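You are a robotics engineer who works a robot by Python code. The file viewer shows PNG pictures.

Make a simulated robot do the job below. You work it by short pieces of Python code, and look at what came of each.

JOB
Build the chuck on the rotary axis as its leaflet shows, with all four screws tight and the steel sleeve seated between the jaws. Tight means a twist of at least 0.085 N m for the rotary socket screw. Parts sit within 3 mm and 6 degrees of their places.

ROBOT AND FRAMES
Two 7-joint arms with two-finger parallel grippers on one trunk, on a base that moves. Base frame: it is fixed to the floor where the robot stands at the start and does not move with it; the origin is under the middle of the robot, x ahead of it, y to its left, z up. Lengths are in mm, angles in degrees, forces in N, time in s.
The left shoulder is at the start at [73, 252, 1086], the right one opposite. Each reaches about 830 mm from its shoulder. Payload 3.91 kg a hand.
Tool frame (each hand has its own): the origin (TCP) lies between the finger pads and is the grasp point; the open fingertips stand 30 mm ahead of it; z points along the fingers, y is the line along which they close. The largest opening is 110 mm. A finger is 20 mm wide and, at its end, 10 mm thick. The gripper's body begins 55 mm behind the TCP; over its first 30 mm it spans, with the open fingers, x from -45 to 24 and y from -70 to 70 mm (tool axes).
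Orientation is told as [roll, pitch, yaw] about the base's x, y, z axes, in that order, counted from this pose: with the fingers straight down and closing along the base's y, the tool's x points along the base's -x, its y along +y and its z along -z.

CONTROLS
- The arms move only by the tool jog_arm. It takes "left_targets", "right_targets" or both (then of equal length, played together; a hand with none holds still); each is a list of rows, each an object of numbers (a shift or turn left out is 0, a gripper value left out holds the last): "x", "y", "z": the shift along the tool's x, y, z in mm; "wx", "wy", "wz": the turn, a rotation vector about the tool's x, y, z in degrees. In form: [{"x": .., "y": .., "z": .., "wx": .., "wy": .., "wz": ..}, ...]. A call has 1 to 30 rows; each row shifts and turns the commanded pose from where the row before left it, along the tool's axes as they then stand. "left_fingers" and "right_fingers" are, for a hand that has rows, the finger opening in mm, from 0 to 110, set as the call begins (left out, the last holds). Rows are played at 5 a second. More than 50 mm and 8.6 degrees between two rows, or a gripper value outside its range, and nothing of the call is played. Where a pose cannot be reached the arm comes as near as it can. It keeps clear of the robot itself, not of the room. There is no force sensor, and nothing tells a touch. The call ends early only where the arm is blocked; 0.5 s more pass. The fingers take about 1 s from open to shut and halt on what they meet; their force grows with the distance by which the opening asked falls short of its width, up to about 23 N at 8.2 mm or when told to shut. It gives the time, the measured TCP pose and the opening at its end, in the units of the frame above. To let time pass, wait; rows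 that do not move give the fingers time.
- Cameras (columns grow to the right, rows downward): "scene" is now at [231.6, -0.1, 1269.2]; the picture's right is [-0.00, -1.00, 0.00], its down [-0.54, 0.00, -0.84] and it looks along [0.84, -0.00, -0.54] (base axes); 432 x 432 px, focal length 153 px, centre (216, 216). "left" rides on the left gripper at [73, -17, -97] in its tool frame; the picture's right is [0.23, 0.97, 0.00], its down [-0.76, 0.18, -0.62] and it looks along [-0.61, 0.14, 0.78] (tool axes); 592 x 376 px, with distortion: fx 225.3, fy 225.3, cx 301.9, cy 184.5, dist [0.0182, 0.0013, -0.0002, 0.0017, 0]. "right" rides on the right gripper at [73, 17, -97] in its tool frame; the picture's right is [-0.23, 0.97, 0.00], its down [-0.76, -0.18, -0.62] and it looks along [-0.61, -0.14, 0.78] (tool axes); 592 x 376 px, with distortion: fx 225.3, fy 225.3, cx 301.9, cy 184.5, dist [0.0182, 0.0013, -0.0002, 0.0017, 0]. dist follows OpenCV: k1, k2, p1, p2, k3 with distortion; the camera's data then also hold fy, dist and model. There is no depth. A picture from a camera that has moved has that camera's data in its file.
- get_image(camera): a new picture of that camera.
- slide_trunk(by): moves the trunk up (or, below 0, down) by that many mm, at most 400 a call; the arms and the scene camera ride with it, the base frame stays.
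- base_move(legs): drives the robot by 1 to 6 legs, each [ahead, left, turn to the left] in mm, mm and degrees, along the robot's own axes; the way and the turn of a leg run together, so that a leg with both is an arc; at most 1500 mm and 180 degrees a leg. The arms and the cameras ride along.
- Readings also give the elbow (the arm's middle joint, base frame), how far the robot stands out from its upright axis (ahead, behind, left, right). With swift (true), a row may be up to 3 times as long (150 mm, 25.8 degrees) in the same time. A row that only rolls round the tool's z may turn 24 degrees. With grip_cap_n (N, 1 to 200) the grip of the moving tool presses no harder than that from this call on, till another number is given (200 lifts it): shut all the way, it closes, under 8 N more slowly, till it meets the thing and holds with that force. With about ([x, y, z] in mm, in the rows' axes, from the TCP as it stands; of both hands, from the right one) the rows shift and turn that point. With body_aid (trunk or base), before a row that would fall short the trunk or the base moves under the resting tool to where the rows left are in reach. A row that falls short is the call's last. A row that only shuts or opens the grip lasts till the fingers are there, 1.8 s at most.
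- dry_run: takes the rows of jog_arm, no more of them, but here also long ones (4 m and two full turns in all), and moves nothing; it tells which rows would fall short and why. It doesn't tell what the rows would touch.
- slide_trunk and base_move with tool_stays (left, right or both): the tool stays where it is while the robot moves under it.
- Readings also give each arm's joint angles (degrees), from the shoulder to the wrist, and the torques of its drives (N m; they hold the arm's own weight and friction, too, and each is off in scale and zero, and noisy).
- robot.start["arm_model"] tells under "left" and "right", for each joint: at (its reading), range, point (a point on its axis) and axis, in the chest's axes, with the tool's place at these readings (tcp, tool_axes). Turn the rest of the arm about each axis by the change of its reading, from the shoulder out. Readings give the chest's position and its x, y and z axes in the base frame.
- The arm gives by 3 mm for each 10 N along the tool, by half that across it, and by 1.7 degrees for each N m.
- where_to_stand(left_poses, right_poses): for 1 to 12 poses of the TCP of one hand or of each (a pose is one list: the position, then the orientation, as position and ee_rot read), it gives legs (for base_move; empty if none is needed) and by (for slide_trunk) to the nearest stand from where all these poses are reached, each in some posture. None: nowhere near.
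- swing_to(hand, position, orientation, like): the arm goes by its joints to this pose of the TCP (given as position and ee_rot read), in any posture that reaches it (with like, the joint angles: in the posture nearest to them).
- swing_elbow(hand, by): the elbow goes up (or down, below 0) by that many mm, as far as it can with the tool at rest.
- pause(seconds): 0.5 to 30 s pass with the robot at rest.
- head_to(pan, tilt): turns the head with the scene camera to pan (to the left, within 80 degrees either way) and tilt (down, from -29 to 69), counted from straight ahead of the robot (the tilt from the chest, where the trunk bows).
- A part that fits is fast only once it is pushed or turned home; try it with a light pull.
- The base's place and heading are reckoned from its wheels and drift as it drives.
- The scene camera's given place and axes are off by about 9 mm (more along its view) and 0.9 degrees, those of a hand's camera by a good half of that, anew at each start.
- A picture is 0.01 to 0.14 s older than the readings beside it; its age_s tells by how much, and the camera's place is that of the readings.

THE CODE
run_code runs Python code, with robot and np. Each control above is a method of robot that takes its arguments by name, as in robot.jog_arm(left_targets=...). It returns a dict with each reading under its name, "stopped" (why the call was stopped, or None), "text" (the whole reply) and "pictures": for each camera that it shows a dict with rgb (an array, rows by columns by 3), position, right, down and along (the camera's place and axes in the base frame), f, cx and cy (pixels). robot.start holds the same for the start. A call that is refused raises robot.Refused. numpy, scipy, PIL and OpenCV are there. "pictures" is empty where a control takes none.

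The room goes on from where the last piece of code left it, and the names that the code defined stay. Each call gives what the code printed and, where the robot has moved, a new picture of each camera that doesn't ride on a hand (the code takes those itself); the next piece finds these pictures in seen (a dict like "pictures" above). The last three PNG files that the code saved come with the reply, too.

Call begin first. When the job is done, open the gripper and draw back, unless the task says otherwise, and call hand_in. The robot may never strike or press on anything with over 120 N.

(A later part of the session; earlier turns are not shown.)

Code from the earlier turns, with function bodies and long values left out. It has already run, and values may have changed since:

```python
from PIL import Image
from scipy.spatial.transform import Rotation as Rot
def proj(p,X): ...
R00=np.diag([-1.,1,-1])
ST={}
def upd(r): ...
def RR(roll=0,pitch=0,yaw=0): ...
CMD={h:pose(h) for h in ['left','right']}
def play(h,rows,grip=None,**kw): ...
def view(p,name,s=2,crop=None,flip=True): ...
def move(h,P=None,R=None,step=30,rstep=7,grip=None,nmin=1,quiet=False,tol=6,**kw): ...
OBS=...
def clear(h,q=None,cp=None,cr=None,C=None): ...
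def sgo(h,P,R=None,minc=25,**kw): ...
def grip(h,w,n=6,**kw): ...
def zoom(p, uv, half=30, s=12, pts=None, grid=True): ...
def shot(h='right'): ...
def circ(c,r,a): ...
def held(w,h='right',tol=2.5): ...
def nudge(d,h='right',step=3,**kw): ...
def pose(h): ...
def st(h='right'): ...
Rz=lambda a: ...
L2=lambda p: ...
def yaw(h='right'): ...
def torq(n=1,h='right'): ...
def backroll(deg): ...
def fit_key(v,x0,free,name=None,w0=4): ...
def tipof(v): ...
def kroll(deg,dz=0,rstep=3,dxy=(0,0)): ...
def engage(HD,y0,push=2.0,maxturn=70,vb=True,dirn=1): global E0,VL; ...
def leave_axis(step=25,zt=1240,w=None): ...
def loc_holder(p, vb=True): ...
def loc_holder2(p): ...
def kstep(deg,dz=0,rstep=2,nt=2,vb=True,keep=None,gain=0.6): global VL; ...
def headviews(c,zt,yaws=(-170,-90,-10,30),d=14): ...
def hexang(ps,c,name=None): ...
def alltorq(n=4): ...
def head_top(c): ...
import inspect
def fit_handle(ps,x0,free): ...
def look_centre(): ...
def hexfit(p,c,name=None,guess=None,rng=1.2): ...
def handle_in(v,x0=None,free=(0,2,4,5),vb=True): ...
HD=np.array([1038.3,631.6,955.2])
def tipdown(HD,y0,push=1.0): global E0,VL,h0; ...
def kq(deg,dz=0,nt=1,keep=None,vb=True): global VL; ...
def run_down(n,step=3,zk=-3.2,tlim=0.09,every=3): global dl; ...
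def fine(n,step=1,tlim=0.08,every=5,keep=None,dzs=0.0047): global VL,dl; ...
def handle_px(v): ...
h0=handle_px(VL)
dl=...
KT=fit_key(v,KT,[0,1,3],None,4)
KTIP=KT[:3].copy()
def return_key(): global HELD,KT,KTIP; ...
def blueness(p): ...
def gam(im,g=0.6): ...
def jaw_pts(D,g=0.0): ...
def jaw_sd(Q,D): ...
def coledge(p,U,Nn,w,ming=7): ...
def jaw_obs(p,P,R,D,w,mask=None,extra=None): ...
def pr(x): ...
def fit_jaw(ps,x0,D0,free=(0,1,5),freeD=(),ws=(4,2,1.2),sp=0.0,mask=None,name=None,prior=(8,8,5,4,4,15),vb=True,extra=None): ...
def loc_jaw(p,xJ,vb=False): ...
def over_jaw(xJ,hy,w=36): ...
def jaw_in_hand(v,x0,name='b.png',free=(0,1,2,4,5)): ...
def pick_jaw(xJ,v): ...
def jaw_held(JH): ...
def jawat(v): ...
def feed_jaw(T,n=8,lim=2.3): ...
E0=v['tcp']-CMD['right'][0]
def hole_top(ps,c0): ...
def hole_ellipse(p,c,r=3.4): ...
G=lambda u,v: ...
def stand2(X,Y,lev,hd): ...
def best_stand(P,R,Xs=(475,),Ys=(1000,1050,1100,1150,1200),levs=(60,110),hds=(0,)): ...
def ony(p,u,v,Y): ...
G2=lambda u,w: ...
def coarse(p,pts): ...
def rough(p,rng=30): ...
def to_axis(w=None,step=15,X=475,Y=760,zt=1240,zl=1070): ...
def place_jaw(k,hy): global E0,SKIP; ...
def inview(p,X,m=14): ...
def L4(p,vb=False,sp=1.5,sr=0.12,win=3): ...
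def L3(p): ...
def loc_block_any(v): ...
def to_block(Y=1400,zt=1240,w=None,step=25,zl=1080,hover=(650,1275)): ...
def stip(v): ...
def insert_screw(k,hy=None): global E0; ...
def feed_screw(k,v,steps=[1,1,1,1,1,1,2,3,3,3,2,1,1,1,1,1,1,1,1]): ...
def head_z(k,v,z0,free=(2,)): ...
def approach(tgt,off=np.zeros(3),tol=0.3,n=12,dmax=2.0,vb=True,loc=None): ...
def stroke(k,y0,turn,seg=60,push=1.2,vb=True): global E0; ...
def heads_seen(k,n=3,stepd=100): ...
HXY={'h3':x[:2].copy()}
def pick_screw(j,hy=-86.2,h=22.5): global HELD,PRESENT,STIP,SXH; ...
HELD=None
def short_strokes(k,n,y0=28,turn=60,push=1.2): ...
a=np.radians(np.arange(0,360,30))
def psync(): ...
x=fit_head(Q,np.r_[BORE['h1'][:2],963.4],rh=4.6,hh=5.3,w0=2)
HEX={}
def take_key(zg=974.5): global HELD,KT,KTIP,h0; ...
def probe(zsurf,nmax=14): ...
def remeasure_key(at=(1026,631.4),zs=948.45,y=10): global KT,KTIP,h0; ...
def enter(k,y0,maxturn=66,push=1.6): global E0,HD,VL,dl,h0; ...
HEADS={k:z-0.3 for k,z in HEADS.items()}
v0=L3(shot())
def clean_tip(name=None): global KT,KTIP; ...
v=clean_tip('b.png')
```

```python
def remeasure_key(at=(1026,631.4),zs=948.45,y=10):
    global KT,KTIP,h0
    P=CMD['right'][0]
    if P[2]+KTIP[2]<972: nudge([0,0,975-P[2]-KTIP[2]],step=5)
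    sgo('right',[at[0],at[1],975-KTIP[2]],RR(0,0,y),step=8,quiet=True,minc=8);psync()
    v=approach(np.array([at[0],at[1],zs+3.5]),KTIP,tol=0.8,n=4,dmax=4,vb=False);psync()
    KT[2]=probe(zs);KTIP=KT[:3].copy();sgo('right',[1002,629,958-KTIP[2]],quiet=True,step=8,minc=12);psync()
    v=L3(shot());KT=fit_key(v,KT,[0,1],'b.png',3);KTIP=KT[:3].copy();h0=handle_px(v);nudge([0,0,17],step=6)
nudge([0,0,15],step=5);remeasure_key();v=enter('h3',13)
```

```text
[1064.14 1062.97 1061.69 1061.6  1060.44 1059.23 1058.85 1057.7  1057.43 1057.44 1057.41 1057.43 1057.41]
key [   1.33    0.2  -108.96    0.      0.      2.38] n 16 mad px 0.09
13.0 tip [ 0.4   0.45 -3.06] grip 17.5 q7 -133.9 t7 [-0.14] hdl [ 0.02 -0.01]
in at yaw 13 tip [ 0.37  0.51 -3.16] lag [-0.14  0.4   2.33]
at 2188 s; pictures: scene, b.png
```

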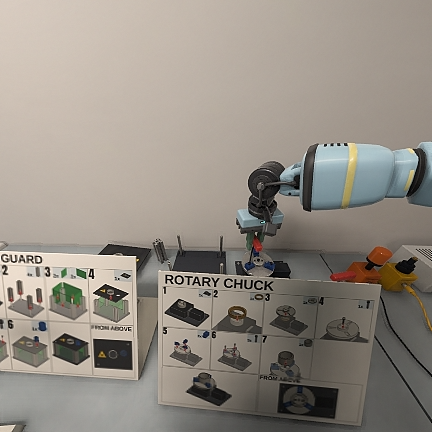

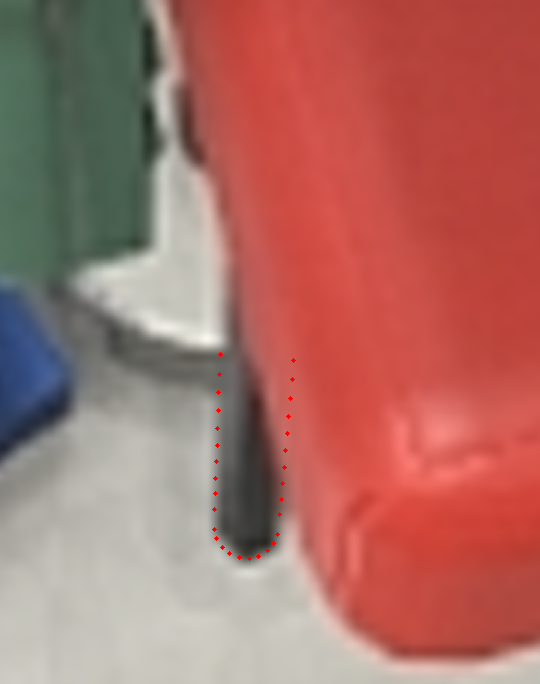

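```python
def turn_key(total,chunk=12,rstep=1.5,tstop=0.03,minc=8):
    global VL,dl
    done=0;z0=tipof(VL)[2];TL=[]
    while done<total-0.1:
        c=min(chunk,total-done)
        if TL and TL[-1]>-0.02: c=min(c,4)
        dxy=np.clip(0.35*(HD[:2]-tipof(VL)[:2]),-0.3,0.3);zp=tipof(VL)[2]
        kroll(c,-0.0047*c,rstep,dxy);done+=c;t=torq(2);v=L3(shot());VL=v;d=handle_px(v)-h0;TL.append(t.mean());lag=v['tcp']-CMD['right'][0]-E0
        jump=np.abs(d-dl)[:2].max()>0.9;cl=clear('right')[0]
        print('%.0f'%yaw(),'t7',t,'tip',tipof(v)-HD,'lag',lag,'hdl',d[:2],ST['right_grip_width'],cl if cl[0]<25 else '');dl=d
        if jump or cl[0]<minc or tipof(v)[2]>z0+1.3: print('check');return done,'check'
        if t.mean()>tstop+0.05 or (len(TL)>1 and np.mean(TL[-2:])>tstop+0.03): print('torque');return done,'torque'
    return done,'ok'
TURN={'h3':0};r=turn_key(276);TURN['h3']+=r[0];print(r)
```

```text
1 t7 [-0.05 -0.08] tip [-0.89 -0.57 -5.55] lag [-0.46 -0.72  0.  ] hdl [-0.85  0.87] 17.5 
-11 t7 [-0.08 -0.11] tip [-0.81 -0.01 -5.56] lag [-0.81  0.32  0.05] hdl [-0.96  0.83] 17.5 
-23 t7 [-0.09 -0.1 ] tip [-0.9   0.06 -5.77] lag [-1.34 -0.53 -0.1 ] hdl [-1.19  0.75] 17.5 
-35 t7 [-0.06 -0.08] tip [-0.88 -0.16 -5.71] lag [-1.26 -0.87  0.02] hdl [-1.4   0.76] 17.5 
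-47 t7 [-0.1  -0.13] tip [-0.09  0.21 -5.89] lag [-1.24 -0.09 -0.11] hdl [-1.61  0.78] 17.5 
-59 t7 [-0.08 -0.09] tip [-0.12  0.11 -5.71] lag [-1.89 -0.14  0.12] hdl [-1.71  0.8 ] 17.5 
-71 t7 [-0.08 -0.08] tip [-0.21 -0.23 -5.94] lag [-2.19 -0.46 -0.05] hdl [-1.79  0.74] 17.5 
-83 t7 [-0.1  -0.14] tip [-0.27 -0.43 -6.55] lag [-1.65 -0.05 -0.61] hdl [-2.09  1.12] 17.5 
-95 t7 [-0.04 -0.13] tip [-0.81 -0.58 -6.23] lag [-2.58 -0.66 -0.23] hdl [-2.19  1.19] 17.6 
-107 t7 [-0.11 -0.1 ] tip [-0.28 -0.71 -6.39] lag [-1.81 -0.83 -0.35] hdl [-2.2   1.22] 17.5 
-119 t7 [-0.07 -0.12] tip [-0.46 -0.68 -6.4 ] lag [-2.64 -0.74 -0.3 ] hdl [-1.97  1.37] 17.5 
-131 t7 [-0.09 -0.09] tip [-0.55 -0.79 -6.71] lag [-2.9  -1.18 -0.55] hdl [-1.8   1.53] 17.5 
-143 t7 [-0.14 -0.08] tip [-1.36 -0.46 -6.07] lag [-4.06 -1.15  0.15] hdl [-1.95  1.92] 16.8 
-155 t7 [-0.11 -0.11] tip [-1.17 -0.22 -5.56] lag [-4.03 -1.34  0.71] hdl [-1.82  1.92] 16.8 
-167 t7 [-0.07 -0.11] tip [-1.2  -0.03 -5.79] lag [-4.54 -1.19  0.54] hdl [-1.79  2.03] 16.8 
-179 t7 [-0.08 -0.13] tip [-1.3   0.17 -6.12] lag [-5.1  -1.34  0.27] hdl [-1.8   2.13] 16.8 
169 t7 [-0.09 -0.1 ] tip [-1.3   0.42 -6.04] lag [-4.94 -0.9   0.4 ] hdl [-1.73  2.34] 16.8 
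157 t7 [-0.07 -0.14] tip [-1.42  0.67 -6.6 ] lag [-4.77  0.14 -0.11] hdl [-1.69  2.48] 16.8 
145 t7 [-0.09 -0.13] tip [-1.63  0.97 -6.01] lag [-4.78  0.56  0.52] hdl [-1.69  2.51] 16.8 
133 t7 [-0.11 -0.1 ] tip [-1.04  0.82 -5.64] lag [-5.46  0.4   0.97] hdl [-1.7   2.29] 16.8 
121 t7 [-0.08 -0.1 ] tip [ 0.07  0.19 -5.4 ] lag [-5.29 -0.56  1.27] hdl [-1.81  2.2 ] 16.8 
109 t7 [-0.09 -0.1 ] tip [ 0.47 -0.09 -5.37] lag [-4.85 -0.03  1.36] hdl [-1.76  2.11] 16.8 
97 t7 [-0.06 -0.09] tip [ 0.5  -0.21 -5.39] lag [-4.88 -0.35  1.4 ] hdl [-1.74  1.99] 16.8 
(276, 'ok')
at 2244 s; pictures: scene
```

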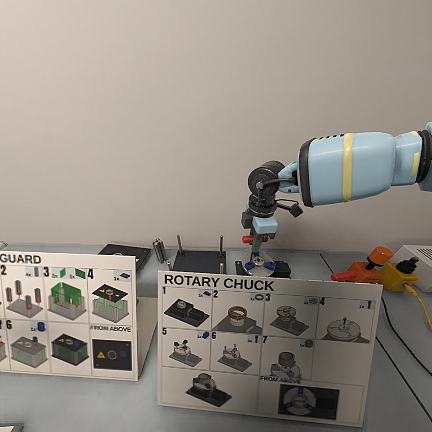

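```python
psync();nudge([0,0,12],step=1.5);nudge([0,0,6]);backroll(270);psync();KT[2]+=2.2;KTIP[2]+=2.2;remeasure_key()
def head_top(k):
    c=np.r_[HXY[k],HEADS[k]];o=np.array([-4.7,0,0]) 
    sgo('right',c+o+[0,0,12]-CMD['right'][1]@R00@KTIP,quiet=True,step=8,minc=8);psync()
    v=approach(c+o+[0,0,3.0],KTIP,tol=0.4,n=6,vb=False);psync();z=-probe(0)+KTIP[2];print(k,'head top',z);return z
z=head_top('h3');z2=head_top('h2')
```

```text
[1060.04 1059.67 1058.61 1058.37 1057.17 1056.29 1055.29 1054.02 1053.5  1053.53 1053.46 1053.44 1053.44]
key [   0.06   -0.01 -104.99    0.      0.      2.38] n 19 mad px 0.11
[1071.04 1070.8  1069.71 1068.65 1067.83 1067.83 1067.81 1067.87]
h3 head top 962.8399472068159
[1071.08 1071.13 1069.46 1068.72 1068.77 1068.77 1068.75]
h2 head top 963.7740041136415
at 2285 s; pictures: scene, b.png
```

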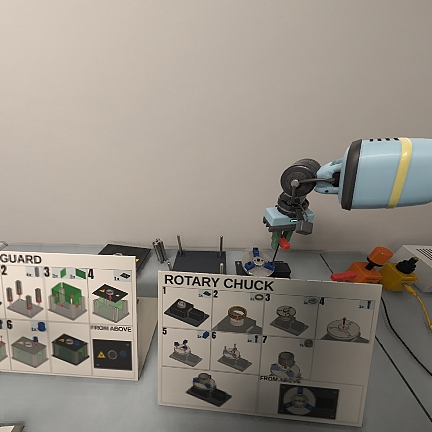

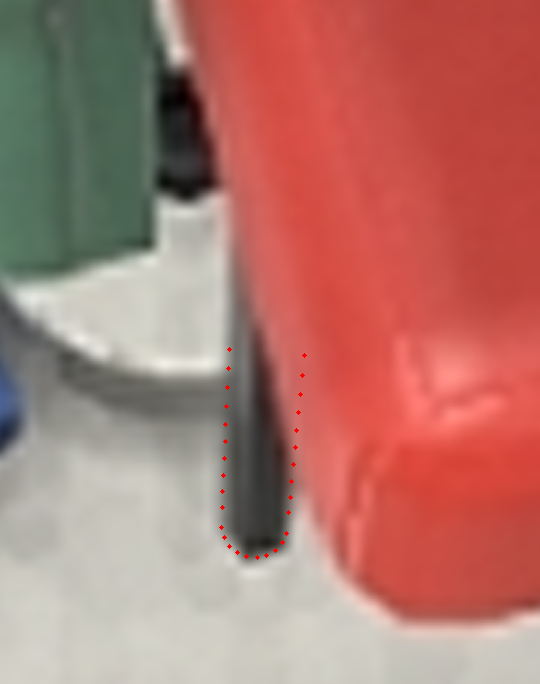

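```python
nudge([0,0,12],step=4);psync();p0=L3(shot())['tcp']
for i in range(3): play('right',[dict(x=0.05)]*30)
p1=L3(shot())['tcp'];print('tiny shifts',(p1-p0)@CMD['right'][1]);psync()
for s in (1,-1,1,-1): play('right',[dict(z=-0.05,wz=s*1.0)]*20)
p2=L3(shot())['tcp'];print('with roll',(p2-p1)@CMD['right'][1]);psync()
for i in range(12): play('right',[dict(x=0.3)])
p3=L3(shot())['tcp'];print('single calls',(p3-p2)@CMD['right'][1]);psync()
for i in range(12): play('right',[dict(x=-0.3)]);upd(robot.pause(seconds=0.5))
p4=L3(shot())['tcp'];print('with pauses',(p4-p3)@CMD['right'][1]);psync()
```

```text
tiny shifts [9.56 0.11 0.44]
with roll [-0.84  0.07 -7.87]
single calls [ 3.52 -0.12  0.06]
with pauses [-3.14  0.59  0.3 ]
at 2337 s; pictures: scene
```

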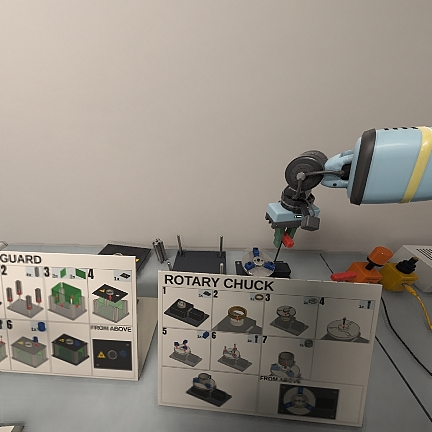

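```python
REM={'left':np.zeros(3),'right':np.zeros(3)}
def mkrows(P0,R0,P1,R1,step=30,rstep=7,nmin=1,rem=None):
    rv=Rot.from_matrix(R0.T@R1).as_rotvec(degrees=True)
    n=max(nmin,int(np.ceil(np.linalg.norm(P1-P0)/(step-0.2 if step>20 else step)-1e-6)),int(np.ceil(np.linalg.norm(rv)/(rstep-0.15 if rstep>8 else rstep)-1e-6)))
    rows=[];R=R0.copy();P=P0-(0 if rem is None else rem)
    for i in range(1,n+1):
        d=np.round(R.T@(P0+(P1-P0)*i/n-P),1);w=np.round(Rot.from_matrix(R.T@R0@Rot.from_rotvec(rv*i/n,degrees=True).as_matrix()).as_rotvec(degrees=True),1)
        rows.append(dict(x=float(d[0]),y=float(d[1]),z=float(d[2]),wx=float(w[0]),wy=float(w[1]),wz=float(w[2])))
        P=P+R@d;R=R@Rot.from_rotvec(w,degrees=True).as_matrix()
    if rem is not None: rem[:]=P1-P
    return rows
exec(inspect.getsource(move).replace('mkrows(P0,R0,P,R,step,rstep,nmin)','mkrows(P0,R0,P,R,step,rstep,nmin,REM[h])'))
def roll(deg,dz=0,step=20,h='right',**kw):
    n=int(np.ceil(abs(deg)/(step-0.1)));P,R=CMD[h];a=np.diff(np.round(np.linspace(0,deg,n+1),1))
    r=play(h,[dict(wz=float(round(x,1))) for x in a],**kw);CMD[h]=(P,R@Rz(a.sum()))
    if r['stopped'] or 'out of reach' in r['text']: print(r['text'][300:]);raise RuntimeError('roll fell short')
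def level(y):
    # make the real orientation upright at this yaw, from the averaged readings
    v=L3(shot());R=RR(0,0,y);CMD['right']=(pose('right')[0],v['T']);move('right',None,R,quiet=True);v=L3(shot());print('tilt',Rot.from_matrix(v['T']@R.T).as_rotvec(degrees=True))
level(10)
def turn_key(total,chunk=6,rstep=1.0,tstop=0.06,minc=8,every=3,push=1.3):
    global VL,dl
    done=0;TL=[];i=0;lag=VL['tcp']-CMD['right'][0]-E0
    while done<total-0.1:
        c=min(chunk,total-done);i+=1
        if TL and np.mean(TL[-2:])>-0.01: c=min(c,3)
        dxy=np.clip(0.3*(HD[:2]-tipof(VL)[:2]),-0.25,0.25);dz=-0.0047*c+np.clip(0.5*(lag[2]-push),-0.5,0.25)
        kroll(c,dz,rstep,dxy);done+=c;t=torq(1);v=L3(shot());VL=v;d=handle_px(v)-h0;TL.append(t.mean());lag=v['tcp']-CMD['right'][0]-E0
        jump=np.abs(d-dl)[:2].max()>0.7;cl=clear('right')[0];tq=len(TL)>2 and (np.mean(TL[-3:])>tstop or TL[-1]>tstop+0.07)
        if i%every==0 or jump or tq or done>=total-0.1: print('%.0f'%yaw(),'t7',np.array(TL[-every:]),'tip',tipof(v)-HD,'lag',lag,'hdl',d[:2],ST['right_grip_width'],cl if cl[0]<25 else '','JUMP' if jump else '')
        dl=d
        if tq: return done,'torque'
        if cl[0]<minc or tipof(v)[2]<HD[2]-11 or np.abs(tipof(v)-HD)[:2].max()>2.5: return done,'check'
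    return done,'ok'
HEADS['h3']=z;HEADS['h2']=z2;v=enter('h3',28,push=0.8)
```

```text
tilt [-0.15  0.08 -0.24]
28.0 tip [ 0.49  0.44 -1.47] grip 16.8 q7 -149.9 t7 [-0.06] hdl [-0.01 -0.04]
in at yaw 22 tip [ 0.4   0.39 -3.66] lag [0.45 0.39 1.05]
at 2343 s; pictures: scene
```

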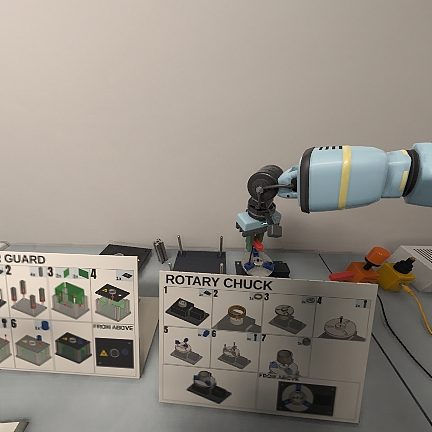

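```python
r=turn_key(290);TURN['h3']+=r[0];print(r,ST['right_joint angles'])
```

```text
4 t7 [-0.12 -0.13 -0.1 ] tip [ 0.37 -0.03 -3.79] lag [ 0.92 -0.06  1.12] hdl [-0.11 -0.03] 16.8  
-14 t7 [-0.09 -0.08 -0.12] tip [ 0.04 -0.01 -3.98] lag [0.93 0.27 1.17] hdl [-0.29 -0.11] 16.8  
-32 t7 [-0.1  -0.1  -0.08] tip [-0.12 -0.02 -4.14] lag [ 0.67 -0.14  1.19] hdl [-0.67 -0.16] 16.8  
-50 t7 [-0.1  -0.06 -0.16] tip [-0.41 -0.01 -4.2 ] lag [-0.31  0.19  1.21] hdl [-1.01 -0.19] 16.8  
-68 t7 [-0.07 -0.08 -0.1 ] tip [ 0.58  0.17 -1.55] lag [0.05 0.42 4.02] hdl [-1.35  0.1 ] 16.9  
-86 t7 [-0.08 -0.13 -0.07] tip [-0.13  0.05 -4.77] lag [0.54 0.14 0.88] hdl [-1.39  0.15] 17.2  
-104 t7 [-0.09 -0.1  -0.09] tip [-0.04 -0.13 -5.14] lag [-0.03  0.08  1.14] hdl [-1.46  0.21] 17.2  
-122 t7 [-0.07 -0.06 -0.07] tip [ 0.01 -0.1  -5.74] lag [0.15 0.39 1.14] hdl [-1.25  0.47] 17.2  
-140 t7 [-0.11 -0.09 -0.09] tip [ 0.01 -0.21 -5.82] lag [-0.1   0.4   1.33] hdl [-1.07  0.54] 17.2  
-158 t7 [-0.09 -0.08 -0.11] tip [ 0.03 -0.06 -5.38] lag [ 0.16 -0.02  1.6 ] hdl [-0.95  0.56] 17.2  
-176 t7 [-0.09 -0.09 -0.09] tip [-0.08  0.03 -5.65] lag [-0.13  0.1   1.27] hdl [-0.91  0.76] 17.2  
166 t7 [-0.08 -0.05 -0.09] tip [-0.15  0.04 -5.76] lag [-0.11 -0.34  1.28] hdl [-0.87  0.95] 17.2  
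148 t7 [-0.06 -0.03 -0.05] tip [ 0.02  0.38 -5.84] lag [0.28 0.45 1.53] hdl [-0.67  1.01] 17.2  
130 t7 [-0.02 -0.09  0.  ] tip [ 0.1   0.29 -6.01] lag [-0.41  0.43  1.05] hdl [-0.7  0.8] 17.2  
112 t7 [-0.03 -0.02 -0.01] tip [ 0.16  0.43 -6.45] lag [-0.49  0.73  1.26] hdl [-0.77  0.62] 17.2  
97 t7 [-0.01  0.    0.  ] tip [ 0.09  0.33 -6.22] lag [-0.37  1.01  1.45] hdl [-0.76  0.51] 17.2  
92 t7 [0.   0.05 0.01] tip [-0.04  0.27 -6.04] lag [-0.22  1.39  1.4 ] hdl [-0.77  0.45] 17.2  
(290, 'ok') [140.5, 18.1, -128.0, 88.1, -56.5, 67.3, 142.0]
at 2416 s; pictures: scene
```

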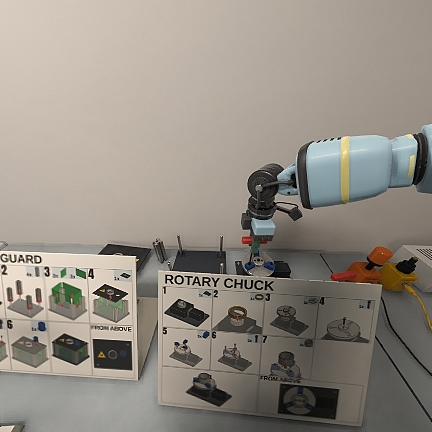

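```python
def reenter(k,back,push=0.8):
    # lift out, roll back by whole flats and go in again where the hex lines up
    global VL,dl,h0,E0
    y=yaw();zf=tipof(VL)[2];kroll(-4,0,1);nudge([0,0,5],step=1);nudge([0,0,6],step=2);kroll(-back/2,0,8);kroll(-back/2,0,8)
    psync();v=approach(np.r_[HD[:2],zf+6.5],KTIP,tol=0.3,n=8,vb=False);psync();v=L3(shot());E0=v['tcp']-CMD['right'][0];VL=v;h0=handle_px(v);dl=np.zeros(3)
    v,t,d=kq(0,zf+3-tipof(v)[2],keep=HD,vb=False);v,t,d=kq(0,-2.2,keep=HD,vb=False);n=0
    while tipof(v)[2]>zf+1.5 and n<66: v,t,d=kq(2,keep=HD,vb=False);n+=2
    if tipof(v)[2]>zf+1.5: raise RuntimeError('not in')
    v,t,d=kq(0,-(0.8+push),vb=False);print('in at yaw %.0f after %d'%(yaw(),n),'tip-floor %.2f'%(tipof(v)[2]-zf),'lag',v['tcp']-CMD['right'][0]-E0);return v
def gauge():
    t1=torq(4);kroll(-3,0,1);upd(robot.pause(seconds=2));t0=torq(8);print('loaded',t1,'unloaded %.3f'%t0.mean(),'twist %.3f'%(t1[:2].mean()-t0.mean()));kroll(3,0,1)
v=reenter('h3',120);r=turn_key(90,chunk=3,tstop=0.075,every=2);TURN['h3']+=r[0];print(r);gauge()
```

```text
in at yaw 162 after 54 tip-floor 1.38 lag [ 1.81 -0.99  2.18]
159 t7 [0.06] tip [ 0.17 -0.03 -4.75] lag [ 1.95 -0.96  1.85] hdl [-0.29  0.76] 17.0  JUMP
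156 t7 [0.06 0.1 ] tip [ 0.12  0.04 -4.63] lag [ 1.6  -0.57  1.75] hdl [-0.26  0.76] 17.0  
153 t7 [0.1  0.08] tip [-0.14  0.05 -4.58] lag [ 1.19 -0.63  1.58] hdl [-0.32  0.75] 17.0  
(9, 'torque')
loaded [0.08 0.08 0.08 0.09] unloaded -0.093 twist 0.173
at 2449 s; pictures: scene
```

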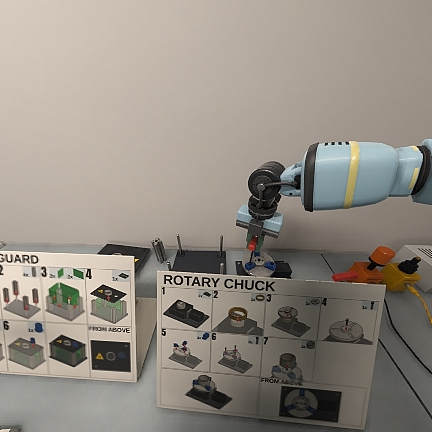

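```python
def key_out():
    kroll(-3.5,0,1);nudge([0,0,5],step=1);nudge([0,0,14],step=3);held(17.1,tol=1);psync()
    d=(10-yaw())%360
    if 2<d<335: backroll(d)
    psync()
key_out();st();remeasure_key();z=head_top('h3');HEADS['h3']=z;level(10);v=enter('h2',28,push=0.8)
```

```text
elbow [ 808.81  473.11 1397.3 ] q [150.5, 11.6, -139.7, 87.9, -41.8, 62.1, -143.4] [(59, 'cam', 'leafA'), (78, 'cable', 'leafA'), (92, 'body', 'wall')]
[1057.79 1057.83 1056.78 1056.43 1055.26 1053.93 1054.48 1054.26 1052.98 1052.53 1052.56]
key [  -0.59   -0.02 -104.11    0.      0.      2.38] n 18 mad px 0.1
[1070.61 1069.49 1069.41 1068.24 1067.04 1066.9  1066.28 1066.27 1066.29 1066.25]
h3 head top 962.1649936356534
tilt [0.07 0.04 0.11]
28.0 tip [ 0.39  0.03 -1.07] grip 16.9 q7 -154.3 t7 [-0.14] hdl [0.01 0.04]
in at yaw 10 tip [-0.27 -0.16 -3.46] lag [0.82 0.33 1.24]
at 2491 s; pictures: scene, b.png
```

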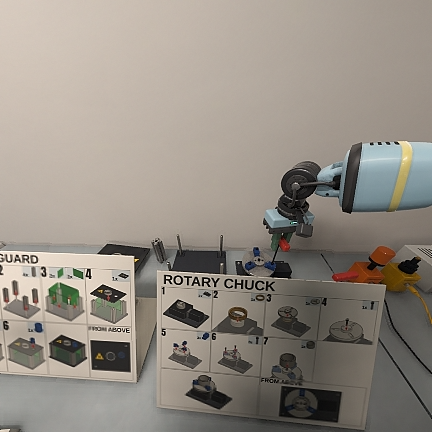

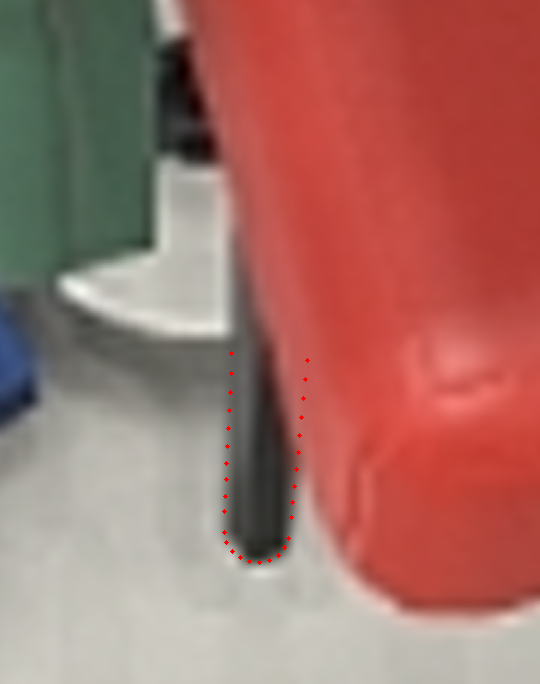

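```python
TURN['h2']=0;r=turn_key(276,every=4);TURN['h2']+=r[0];print(r,ST['right_joint angles'])
```

```text
-14 t7 [-0.14 -0.09 -0.07 -0.13] tip [-0.36 -0.07 -3.78] lag [0.25 0.08 1.41] hdl [-0.32 -0.16] 16.9  
-38 t7 [-0.1  -0.08 -0.05 -0.04] tip [-0.25  0.02 -4.4 ] lag [-0.14  0.38  1.14] hdl [-0.66 -0.18] 16.9  
-62 t7 [-0.08 -0.11 -0.09 -0.06] tip [-0.25  0.17 -4.01] lag [-0.33  0.03  1.64] hdl [-0.74  0.  ] 16.9  
-86 t7 [-0.07 -0.08 -0.1  -0.08] tip [-0.52 -0.32 -1.41] lag [-0.25 -1.55  4.46] hdl [-0.78  0.21] 16.9  
-110 t7 [-0.07 -0.05 -0.09 -0.09] tip [-0.91 -2.67  1.92] lag [-1.37 -6.43  7.59] hdl [-1.    0.33] 16.9  
(120, 'check') [139.4, 30.1, -125.5, 92.9, -64.1, 71.4, -18.3]
at 2520 s; pictures: scene
```

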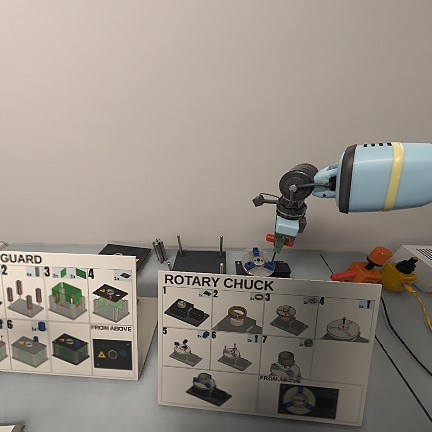

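```python
import inspect
print(pose('right')); print(CMD['right']); print(TURN,HXY,HEADS,KTIP)
```

```text
(array([1015.17,  591.93, 1063.3 ]), array([[ 0.34,  0.94,  0.01],
       [ 0.94, -0.34, -0.01],
       [-0.  ,  0.01, -1.  ]]))
(array([1016.76,  591.6 , 1060.55]), array([[ 0.34,  0.94,  0.  ],
       [ 0.94, -0.34,  0.  ],
       [ 0.  ,  0.  , -1.  ]]))
{'h3': 575, 'h2': 120} {'h3': array([1015.99,  667.68]), 'h2': array([1017.67,  594.17]), 'h1': array([1081.  ,  632.66])} {'h3': np.float64(962.1649936356534), 'h2': np.float64(963.7740041136415), 'h1': np.float64(963.3904054066321)} [  -0.59   -0.02 -104.11]
at 2520 s; pictures: none, as the robot has not moved
```

```python
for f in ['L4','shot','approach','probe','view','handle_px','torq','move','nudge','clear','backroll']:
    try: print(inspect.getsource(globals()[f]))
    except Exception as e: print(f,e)
s=shot();print(s.keys());v=L3(s);print(v['tcp'],tipof(v)-HD,E0,HD)
from PIL import Image
Image.fromarray(s['rgb']).resize((1184,752),Image.LANCZOS).save('a.png')
```

```text
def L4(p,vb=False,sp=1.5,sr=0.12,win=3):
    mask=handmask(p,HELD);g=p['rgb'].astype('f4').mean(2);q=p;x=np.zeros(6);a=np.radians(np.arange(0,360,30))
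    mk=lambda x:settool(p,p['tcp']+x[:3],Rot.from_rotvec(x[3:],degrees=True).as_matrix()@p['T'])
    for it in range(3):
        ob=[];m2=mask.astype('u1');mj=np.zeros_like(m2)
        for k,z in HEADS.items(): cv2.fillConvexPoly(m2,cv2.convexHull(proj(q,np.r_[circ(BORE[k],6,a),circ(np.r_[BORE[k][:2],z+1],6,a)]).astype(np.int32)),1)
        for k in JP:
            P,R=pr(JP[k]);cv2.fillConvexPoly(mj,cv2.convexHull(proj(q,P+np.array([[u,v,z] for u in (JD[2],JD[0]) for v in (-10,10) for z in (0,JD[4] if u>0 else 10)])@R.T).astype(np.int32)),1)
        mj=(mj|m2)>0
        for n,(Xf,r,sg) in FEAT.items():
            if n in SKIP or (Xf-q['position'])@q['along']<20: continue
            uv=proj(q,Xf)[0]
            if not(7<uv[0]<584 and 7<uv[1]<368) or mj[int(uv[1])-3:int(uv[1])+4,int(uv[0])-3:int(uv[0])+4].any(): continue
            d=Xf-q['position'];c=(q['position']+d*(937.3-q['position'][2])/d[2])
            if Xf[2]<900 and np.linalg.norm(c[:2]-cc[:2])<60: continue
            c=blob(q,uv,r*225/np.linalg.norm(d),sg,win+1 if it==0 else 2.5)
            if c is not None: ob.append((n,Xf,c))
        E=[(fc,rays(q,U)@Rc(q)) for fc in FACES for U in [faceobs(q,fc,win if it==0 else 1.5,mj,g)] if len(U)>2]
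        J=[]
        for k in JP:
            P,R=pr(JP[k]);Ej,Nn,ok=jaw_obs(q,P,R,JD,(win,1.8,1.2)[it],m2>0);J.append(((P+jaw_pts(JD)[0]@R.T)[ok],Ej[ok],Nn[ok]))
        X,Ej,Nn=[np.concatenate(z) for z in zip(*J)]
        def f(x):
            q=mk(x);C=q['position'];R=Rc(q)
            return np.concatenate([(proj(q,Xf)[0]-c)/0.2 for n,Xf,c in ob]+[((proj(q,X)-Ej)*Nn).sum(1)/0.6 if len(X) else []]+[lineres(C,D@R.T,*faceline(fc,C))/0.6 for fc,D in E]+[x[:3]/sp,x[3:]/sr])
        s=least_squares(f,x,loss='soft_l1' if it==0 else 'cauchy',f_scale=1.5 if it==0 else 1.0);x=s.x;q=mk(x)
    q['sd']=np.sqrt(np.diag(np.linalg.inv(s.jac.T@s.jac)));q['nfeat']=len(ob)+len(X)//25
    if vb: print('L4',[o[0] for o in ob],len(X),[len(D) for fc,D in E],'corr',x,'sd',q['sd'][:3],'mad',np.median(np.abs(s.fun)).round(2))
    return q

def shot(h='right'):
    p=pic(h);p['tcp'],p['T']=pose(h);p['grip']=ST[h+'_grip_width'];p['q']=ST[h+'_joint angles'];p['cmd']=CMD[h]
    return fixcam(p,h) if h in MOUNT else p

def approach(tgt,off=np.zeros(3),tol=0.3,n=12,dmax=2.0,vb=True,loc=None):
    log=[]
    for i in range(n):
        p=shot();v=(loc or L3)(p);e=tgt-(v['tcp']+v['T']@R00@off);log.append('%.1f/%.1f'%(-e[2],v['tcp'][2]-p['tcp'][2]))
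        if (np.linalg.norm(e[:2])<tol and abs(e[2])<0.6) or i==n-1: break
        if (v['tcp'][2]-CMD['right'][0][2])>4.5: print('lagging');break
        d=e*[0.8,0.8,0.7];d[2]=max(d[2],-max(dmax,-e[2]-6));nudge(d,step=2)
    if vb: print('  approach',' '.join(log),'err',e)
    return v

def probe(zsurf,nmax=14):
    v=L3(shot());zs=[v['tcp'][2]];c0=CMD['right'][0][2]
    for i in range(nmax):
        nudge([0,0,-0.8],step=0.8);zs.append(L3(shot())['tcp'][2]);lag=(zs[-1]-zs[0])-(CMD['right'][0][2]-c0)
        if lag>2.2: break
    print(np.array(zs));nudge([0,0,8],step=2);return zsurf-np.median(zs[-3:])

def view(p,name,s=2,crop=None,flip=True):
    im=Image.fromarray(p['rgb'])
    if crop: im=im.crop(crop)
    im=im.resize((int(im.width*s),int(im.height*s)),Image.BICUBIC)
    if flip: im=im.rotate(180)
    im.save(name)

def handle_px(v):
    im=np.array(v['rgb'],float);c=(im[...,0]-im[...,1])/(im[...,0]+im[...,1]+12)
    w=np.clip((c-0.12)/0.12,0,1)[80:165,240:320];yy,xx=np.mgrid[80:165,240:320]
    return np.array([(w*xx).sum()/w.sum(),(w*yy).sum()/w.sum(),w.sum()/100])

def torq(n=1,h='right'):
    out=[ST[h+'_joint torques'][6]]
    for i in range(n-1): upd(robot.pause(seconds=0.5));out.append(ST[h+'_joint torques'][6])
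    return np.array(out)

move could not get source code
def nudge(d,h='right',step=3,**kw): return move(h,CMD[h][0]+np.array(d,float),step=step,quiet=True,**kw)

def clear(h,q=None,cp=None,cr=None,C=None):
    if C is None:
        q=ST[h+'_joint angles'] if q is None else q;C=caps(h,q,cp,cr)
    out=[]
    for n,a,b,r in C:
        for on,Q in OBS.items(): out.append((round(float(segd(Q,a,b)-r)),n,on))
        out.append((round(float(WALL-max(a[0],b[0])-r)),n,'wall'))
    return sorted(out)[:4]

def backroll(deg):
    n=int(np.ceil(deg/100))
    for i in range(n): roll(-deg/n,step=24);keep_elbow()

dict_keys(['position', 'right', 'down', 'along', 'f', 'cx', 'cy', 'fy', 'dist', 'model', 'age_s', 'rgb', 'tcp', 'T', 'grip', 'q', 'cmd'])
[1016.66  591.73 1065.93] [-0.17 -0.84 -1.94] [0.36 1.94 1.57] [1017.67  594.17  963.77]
at 2520 s; pictures: a.png
```

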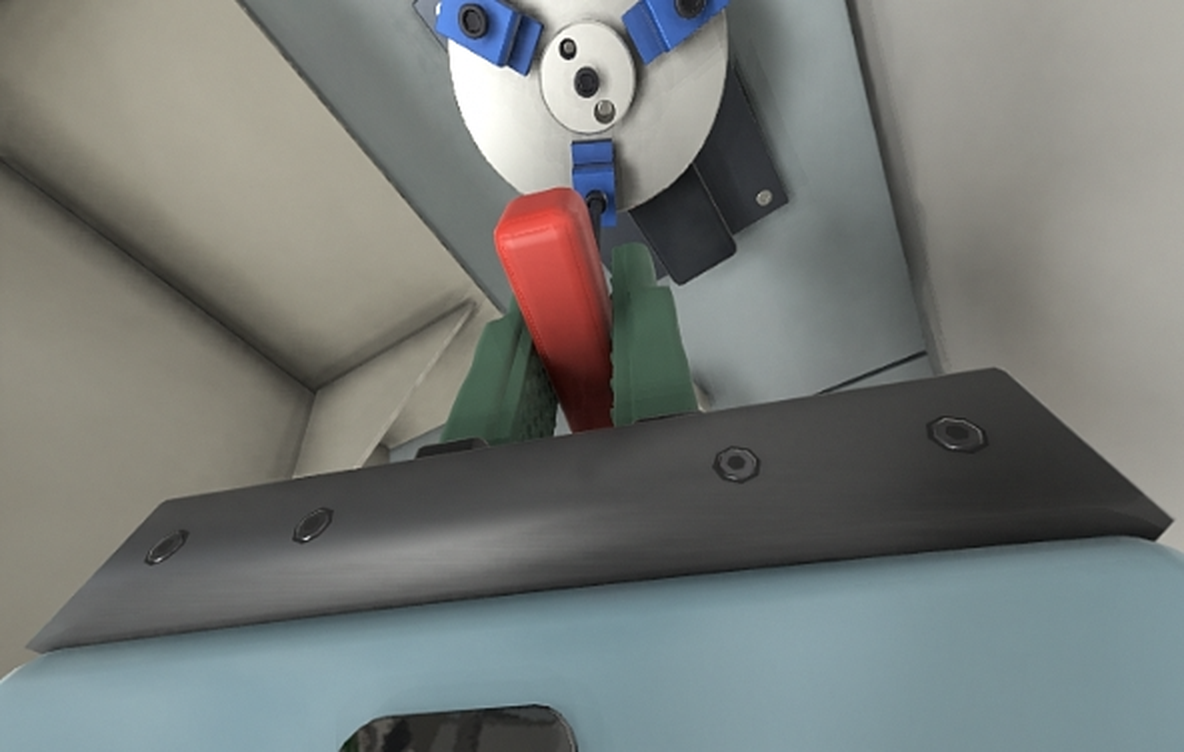

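```python
for i in range(4):
    s=shot();v=L4(s,vb=True);print(v['tcp']-s['tcp'],tipof(v)-HD)
view(s,'a.png',8,(260,60,340,140),False);print(ST['right_grip_width'],torq(4),handle_px(v)-h0)
```

```text
L4 ['br', 'L', 'S'] 125 [4, 7] corr [ 1.68 -0.3   2.81  0.81  0.01 -0.06] sd [0.26 0.39 0.54] mad 0.45
[ 1.68 -0.3   2.81] [-0.13 -0.81 -1.89]
L4 ['br', 'L', 'S'] 118 [3, 7] corr [ 1.7  -0.21  2.68  0.77  0.02 -0.04] sd [0.27 0.39 0.54] mad 0.43
[ 1.7  -0.21  2.68] [-0.12 -0.79 -2.01]
L4 ['br', 'L', 'S'] 123 [3, 7] corr [ 1.61 -1.21  3.81  1.15 -0.   -0.1 ] sd [0.27 0.57 0.74] mad 0.57
[ 1.61 -1.21  3.81] [-0.18 -1.1  -0.87]
L4 ['br', 'L', 'S'] 122 [7] corr [ 1.62 -0.44  2.9   0.85 -0.   -0.04] sd [0.27 0.42 0.61] mad 0.49
[ 1.62 -0.44  2.9 ] [-0.16 -0.87 -1.79]
16.9 [-0.09 -0.1  -0.12 -0.1 ] [-0.97  0.34 -0.76]
at 2522 s; pictures: scene, a.png
```

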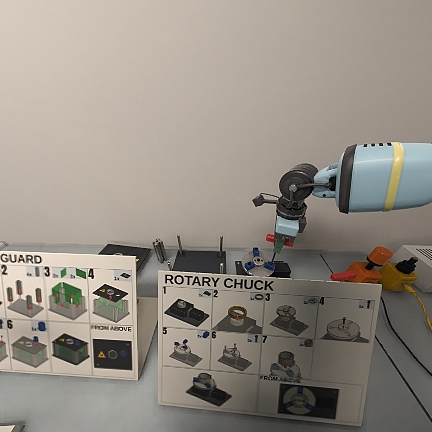

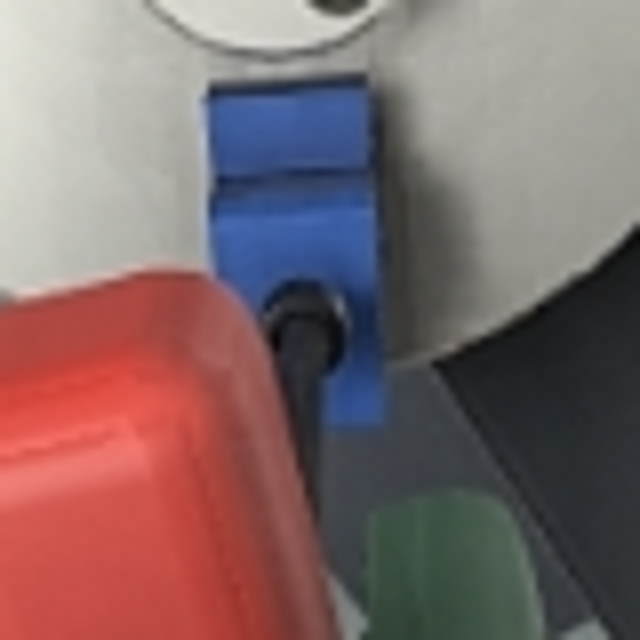

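```python
exec('''def turn_key(total,chunk=6,rstep=1.0,tstop=0.06,minc=8,every=3,push=1.3):
    global VL,dl
    done=0;TL=[];i=0;lag=VL['tcp']-CMD['right'][0]-E0;good=VL['sd'][2]<0.42;bad=0
    while done<total-0.1:
        c=min(chunk,total-done);i+=1
        if TL and np.mean(TL[-2:])>-0.01: c=min(c,3)
        dxy=np.clip(0.3*(HD[:2]-tipof(VL)[:2]),-0.2,0.2)*good;dz=-0.0040*c+np.clip(0.4*(lag[2]-push),-0.3,0.25)*good
        kroll(c,dz,rstep,dxy);done+=c;t=torq(1);v=L3(shot());VL=v;d=handle_px(v)-h0;TL.append(t.mean());lag=v['tcp']-CMD['right'][0]-E0;good=v['sd'][2]<0.42
        jump=np.abs(d-dl)[:2].max()>0.7;cl=clear('right')[0];tq=len(TL)>2 and (np.mean(TL[-3:])>tstop or TL[-1]>tstop+0.07)
        if i%every==0 or jump or tq or done>=total-0.1: print('%.0f'%yaw(),'t7',np.array(TL[-every:]),'tip',tipof(v)-HD,'lag',lag,'fk %.1f'%(pose('right')[0][2]-CMD['right'][0][2]),'sd %.2f'%v['sd'][2],'hdl',d[:2],ST['right_grip_width'],cl if cl[0]<25 else '','JUMP' if jump else '')
        dl=d
        if tq: return done,'torque'
        bad=bad+1 if good and (tipof(v)[2]<HD[2]-11 or np.abs(tipof(v)-HD)[:2].max()>2.5) else 0
        if cl[0]<minc or bad>1: return done,'check'
    return done,'ok'
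''')
nudge([0,1.0,0.6],step=0.5);VL=L3(shot());print(tipof(VL)-HD,VL['tcp']-CMD['right'][0]-E0)
r=turn_key(90,every=2);TURN['h2']+=r[0];print(r,TURN,ST['right_joint angles'])
view(VL,'a.png',8,(260,60,340,140),False)
```

```text
[ 0.2   0.02 -4.62] [-0.3  -0.34  0.54]
-122 t7 [-0.07 -0.1 ] tip [-1.2  -1.8  -2.84] lag [-0.02 -3.78  2.66] fk 2.0 sd 0.50 hdl [-0.68  0.5 ] 16.9  
-128 t7 [-0.1 -0.1] tip [-0.73 -0.72 -5.84] lag [-1.17 -1.74 -0.32] fk 0.6 sd 0.51 hdl [-1.12  1.24] 16.9  JUMP
-134 t7 [-0.1 -0.1] tip [ 0.53  0.22 -5.73] lag [ 0.95 -0.48 -0.17] fk 1.0 sd 0.33 hdl [-1.1   1.28] 16.9  
-146 t7 [-0.08 -0.11] tip [ 0.44  0.09 -5.46] lag [ 0.11 -0.9   0.74] fk 2.6 sd 0.26 hdl [-0.9   1.31] 16.9  
-152 t7 [-0.11 -0.13] tip [-0.56  0.9  -4.32] lag [-0.06 -0.26  2.13] fk 3.0 sd 0.25 hdl [-1.84  2.48] 16.9  JUMP
-158 t7 [-0.13 -0.11] tip [-0.4   1.03 -4.32] lag [-0.85  0.22  1.9 ] fk 2.8 sd 0.25 hdl [-1.81  2.54] 16.9  
-170 t7 [-0.1  -0.07] tip [ 0.    1.05 -4.16] lag [-0.38  0.65  1.66] fk 2.4 sd 0.31 hdl [-1.74  2.72] 16.9  
178 t7 [-0.11 -0.08] tip [-0.19  0.64 -4.84] lag [-0.5   0.37  0.77] fk 2.1 sd 0.28 hdl [-1.66  3.03] 16.9  
166 t7 [-0.07 -0.09] tip [-0.64 -0.01 -6.6 ] lag [ 0.36  0.42 -0.42] fk 1.1 sd 0.35 hdl [-1.66  3.04] 16.9  
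160 t7 [-0.09 -0.07] tip [-0.59  0.1  -6.4 ] lag [-0.54  1.05  0.1 ] fk 1.5 sd 0.34 hdl [-1.73  2.94] 16.9  
(90, 'ok') {'h3': 575, 'h2': 210} [141.0, 29.8, -126.6, 93.5, -63.3, 70.9, 72.1]
at 2545 s; pictures: scene, a.png
```

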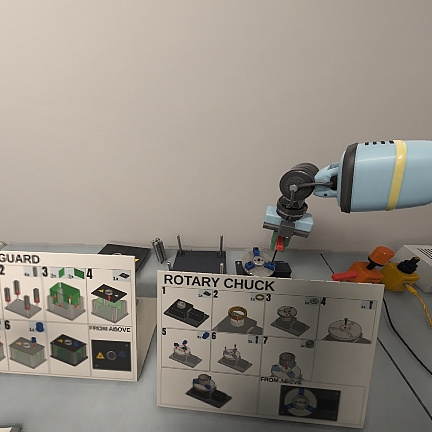

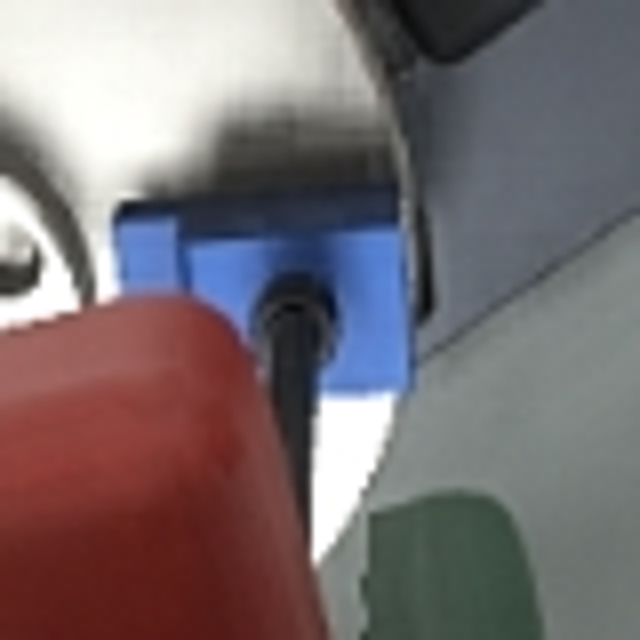

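```python
r=turn_key(90,every=3,push=0.8);TURN['h2']+=r[0];print(r,TURN,ST['right_joint angles'])
view(VL,'a.png',8,(260,60,340,140),False)
```

```text
142 t7 [-0.1  -0.06 -0.07] tip [-0.15 -0.25 -5.65] lag [-0.86  0.24  1.36] fk 1.6 sd 0.47 hdl [-1.84  2.64] 16.9  
124 t7 [-0.15 -0.11 -0.09] tip [ 0.08  0.05 -7.56] lag [-0.76  0.14 -0.48] fk 1.4 sd 0.44 hdl [-1.81  2.3 ] 16.9  
106 t7 [-0.07 -0.09 -0.08] tip [ 0.23  0.22 -8.38] lag [-0.43  0.46 -1.23] fk 0.2 sd 0.50 hdl [-1.64  2.3 ] 16.9  
88 t7 [-0.09 -0.08 -0.09] tip [ 0.32  0.27 -8.44] lag [-0.12  0.45 -1.21] fk 0.8 sd 0.55 hdl [-1.61  2.09] 16.9  
70 t7 [-0.06 -0.06 -0.08] tip [ 0.11 -0.2  -7.52] lag [ 0.1   0.34 -0.22] fk 0.8 sd 0.35 hdl [-1.47  1.99] 16.9  
(90, 'ok') {'h3': 575, 'h2': 300} [142.9, 29.1, -128.6, 93.5, -61.3, 69.5, 160.9]
at 2568 s; pictures: scene, a.png
```

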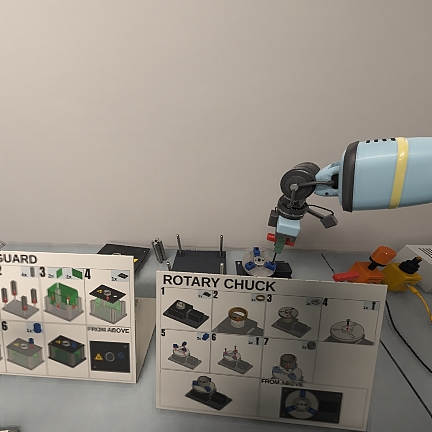

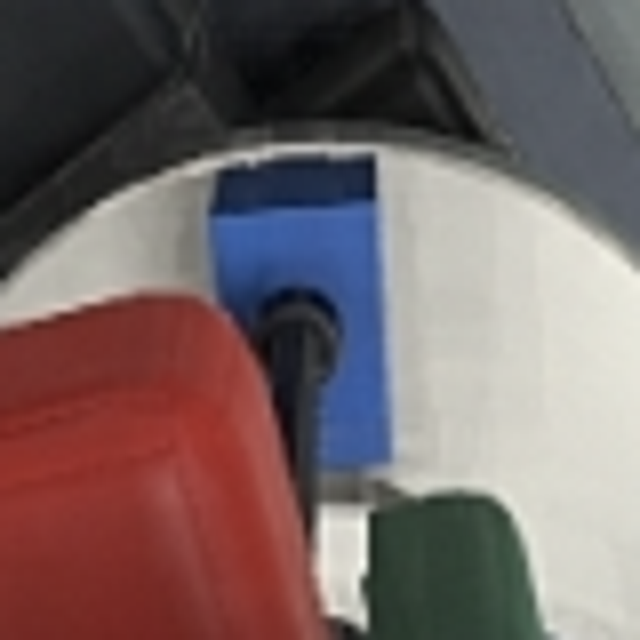

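```python
key_out();print(yaw(),ST['right_joint angles']);remeasure_key();print(KT);z=head_top('h2');print(z,HEADS)
```

```text
9.899999999999906 [153.6, 19.2, -145.9, 92.7, -43.5, 59.9, -149.1]
[1057.85 1056.53 1056.38 1054.96 1055.04 1053.56 1052.29 1052.27 1051.13 1049.93 1049.88 1048.98 1048.94 1048.93 1048.92]
key [  -0.22   -0.09 -100.48    0.      0.      2.38] n 20 mad px 0.1
[  -0.22   -0.09 -100.48    0.      0.      2.38]
[1067.49 1067.47 1066.28 1064.97 1064.9  1063.69 1063.72 1063.71 1063.7 ]
h2 head top 963.2351607479095
963.2351607479095 {'h3': np.float64(962.1649936356534), 'h2': np.float64(963.7740041136415), 'h1': np.float64(963.3904054066321)}
at 2603 s; pictures: scene, b.png
```

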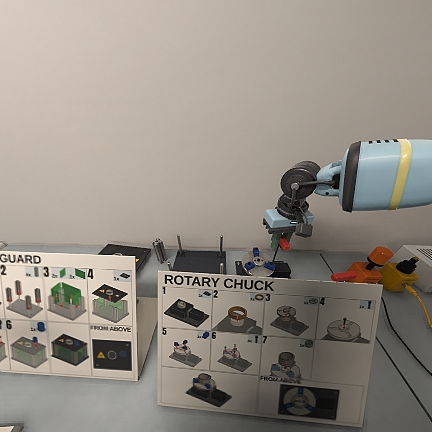

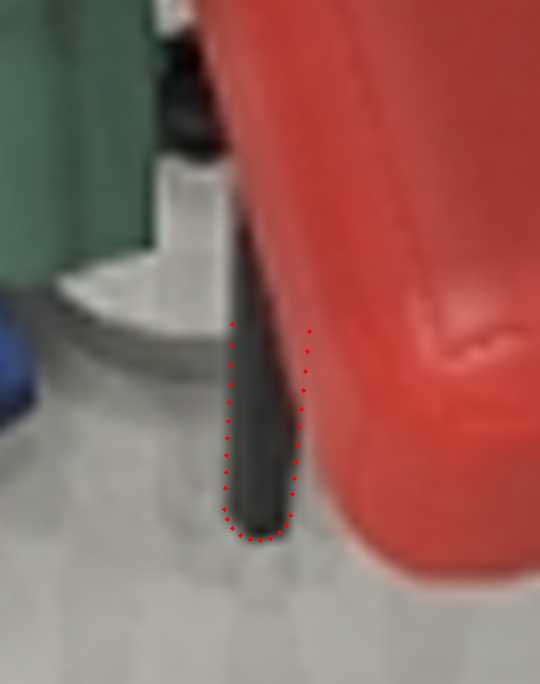

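```python
HEADS['h2']=963.15
v=enter('h2',25,push=0.5)
if v is not None:
    r=turn_key(120,every=4,push=0.8);TURN['h2']+=r[0];print(r,TURN,ST['right_joint angles'])
    view(VL,'a.png',8,(260,60,340,140),False)
```

```text
25.0 tip [ 0.58 -0.07 -1.37] grip 16.9 q7 -151.6 t7 [-0.11] hdl [-0.04 -0.05]
in at yaw -20 tip [-0.21 -0.02 -3.03] lag [-0.71 -0.4   1.37]
-44 t7 [-0.1  -0.08 -0.08 -0.11] tip [ 0.05  0.12 -3.3 ] lag [-0.58  0.09  1.  ] fk 0.0 sd 0.40 hdl [-0.81 -0.13] 16.9  
-68 t7 [-0.08 -0.09 -0.07 -0.1 ] tip [-0.46 -0.23 -2.19] lag [-1.67 -0.71  2.13] fk 0.3 sd 0.72 hdl [-0.72  0.1 ] 16.9  
-92 t7 [-0.07 -0.11 -0.11 -0.08] tip [ 0.34  0.11 -4.09] lag [-0.43  0.14  0.32] fk 0.0 sd 0.45 hdl [-0.76  0.3 ] 16.9  
-116 t7 [-0.07 -0.07 -0.07 -0.11] tip [ 0.3   0.19 -4.65] lag [-1.11 -0.23 -0.15] fk 0.9 sd 0.41 hdl [-0.62  0.54] 16.9  
-140 t7 [-0.11 -0.09 -0.1  -0.09] tip [ 0.02 -0.67 -3.82] lag [-0.81 -0.71  1.11] fk 0.4 sd 0.30 hdl [-0.55  0.77] 16.9  
(120, 'ok') {'h3': 575, 'h2': 420} [141.0, 31.0, -124.6, 94.3, -64.9, 72.0, 12.9]
at 2647 s; pictures: scene, a.png
```

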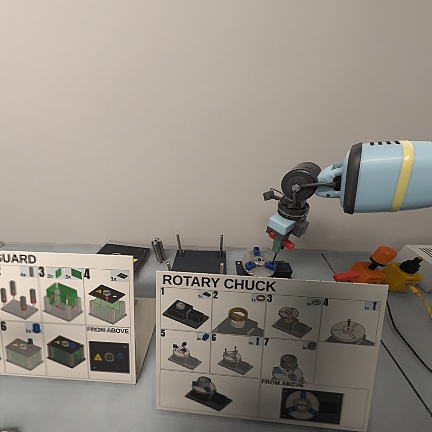

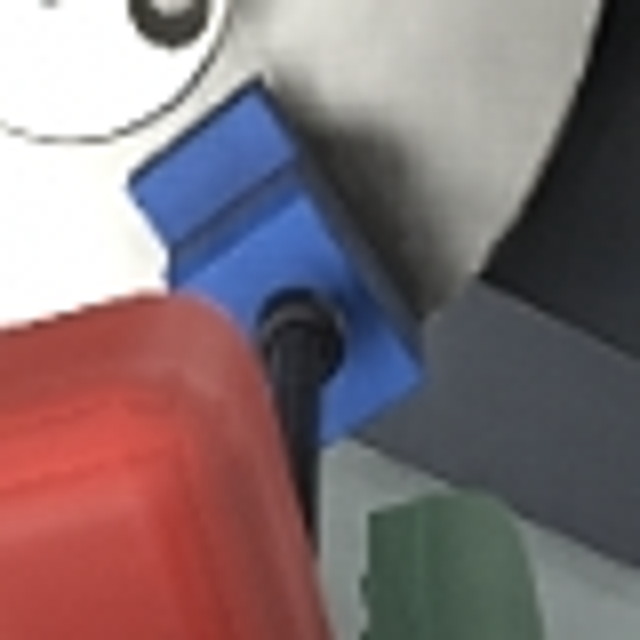

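```python
r=turn_key(150,every=4,push=0.8,tstop=0.07);TURN['h2']+=r[0];print(r,TURN,ST['right_joint angles'])
view(VL,'a.png',8,(260,60,340,140),False)
```

```text
-164 t7 [-0.07 -0.05 -0.07 -0.06] tip [-0.16 -0.32 -3.84] lag [-0.96 -1.06  1.05] fk 0.8 sd 0.32 hdl [-0.31  1.04] 16.9  
172 t7 [-0.05 -0.05 -0.11 -0.08] tip [-0.13  0.2  -4.22] lag [-1.08 -0.49  0.9 ] fk 0.9 sd 0.29 hdl [-0.18  1.41] 16.9  
148 t7 [-0.08 -0.14 -0.06 -0.09] tip [-0.03  0.16 -4.57] lag [-0.95 -0.1   1.36] fk 0.7 sd 0.44 hdl [-0.43  1.06] 16.9  
124 t7 [-0.05 -0.08 -0.11 -0.09] tip [-0.01  0.4  -5.36] lag [-1.13  0.21  0.42] fk 0.7 sd 0.45 hdl [-0.48  0.7 ] 16.9  
100 t7 [-0.09 -0.14 -0.08 -0.08] tip [ 0.22  0.61 -5.38] lag [-0.68  0.27  0.5 ] fk 0.7 sd 0.54 hdl [-0.37  0.65] 16.9  
76 t7 [-0.09 -0.08 -0.1  -0.07] tip [ 0.33  0.52 -5.85] lag [-0.67  0.09  0.13] fk 0.7 sd 0.67 hdl [-0.31  0.41] 16.9  
70 t7 [-0.08 -0.1  -0.07 -0.08] tip [ 0.07  0.12 -4.63] lag [-0.31 -0.17  1.36] fk 0.7 sd 0.37 hdl [-0.33  0.37] 16.9  
(150, 'ok') {'h3': 575, 'h2': 570} [143.6, 29.0, -128.9, 93.7, -61.1, 69.3, 160.8]
at 2684 s; pictures: scene, a.png
```

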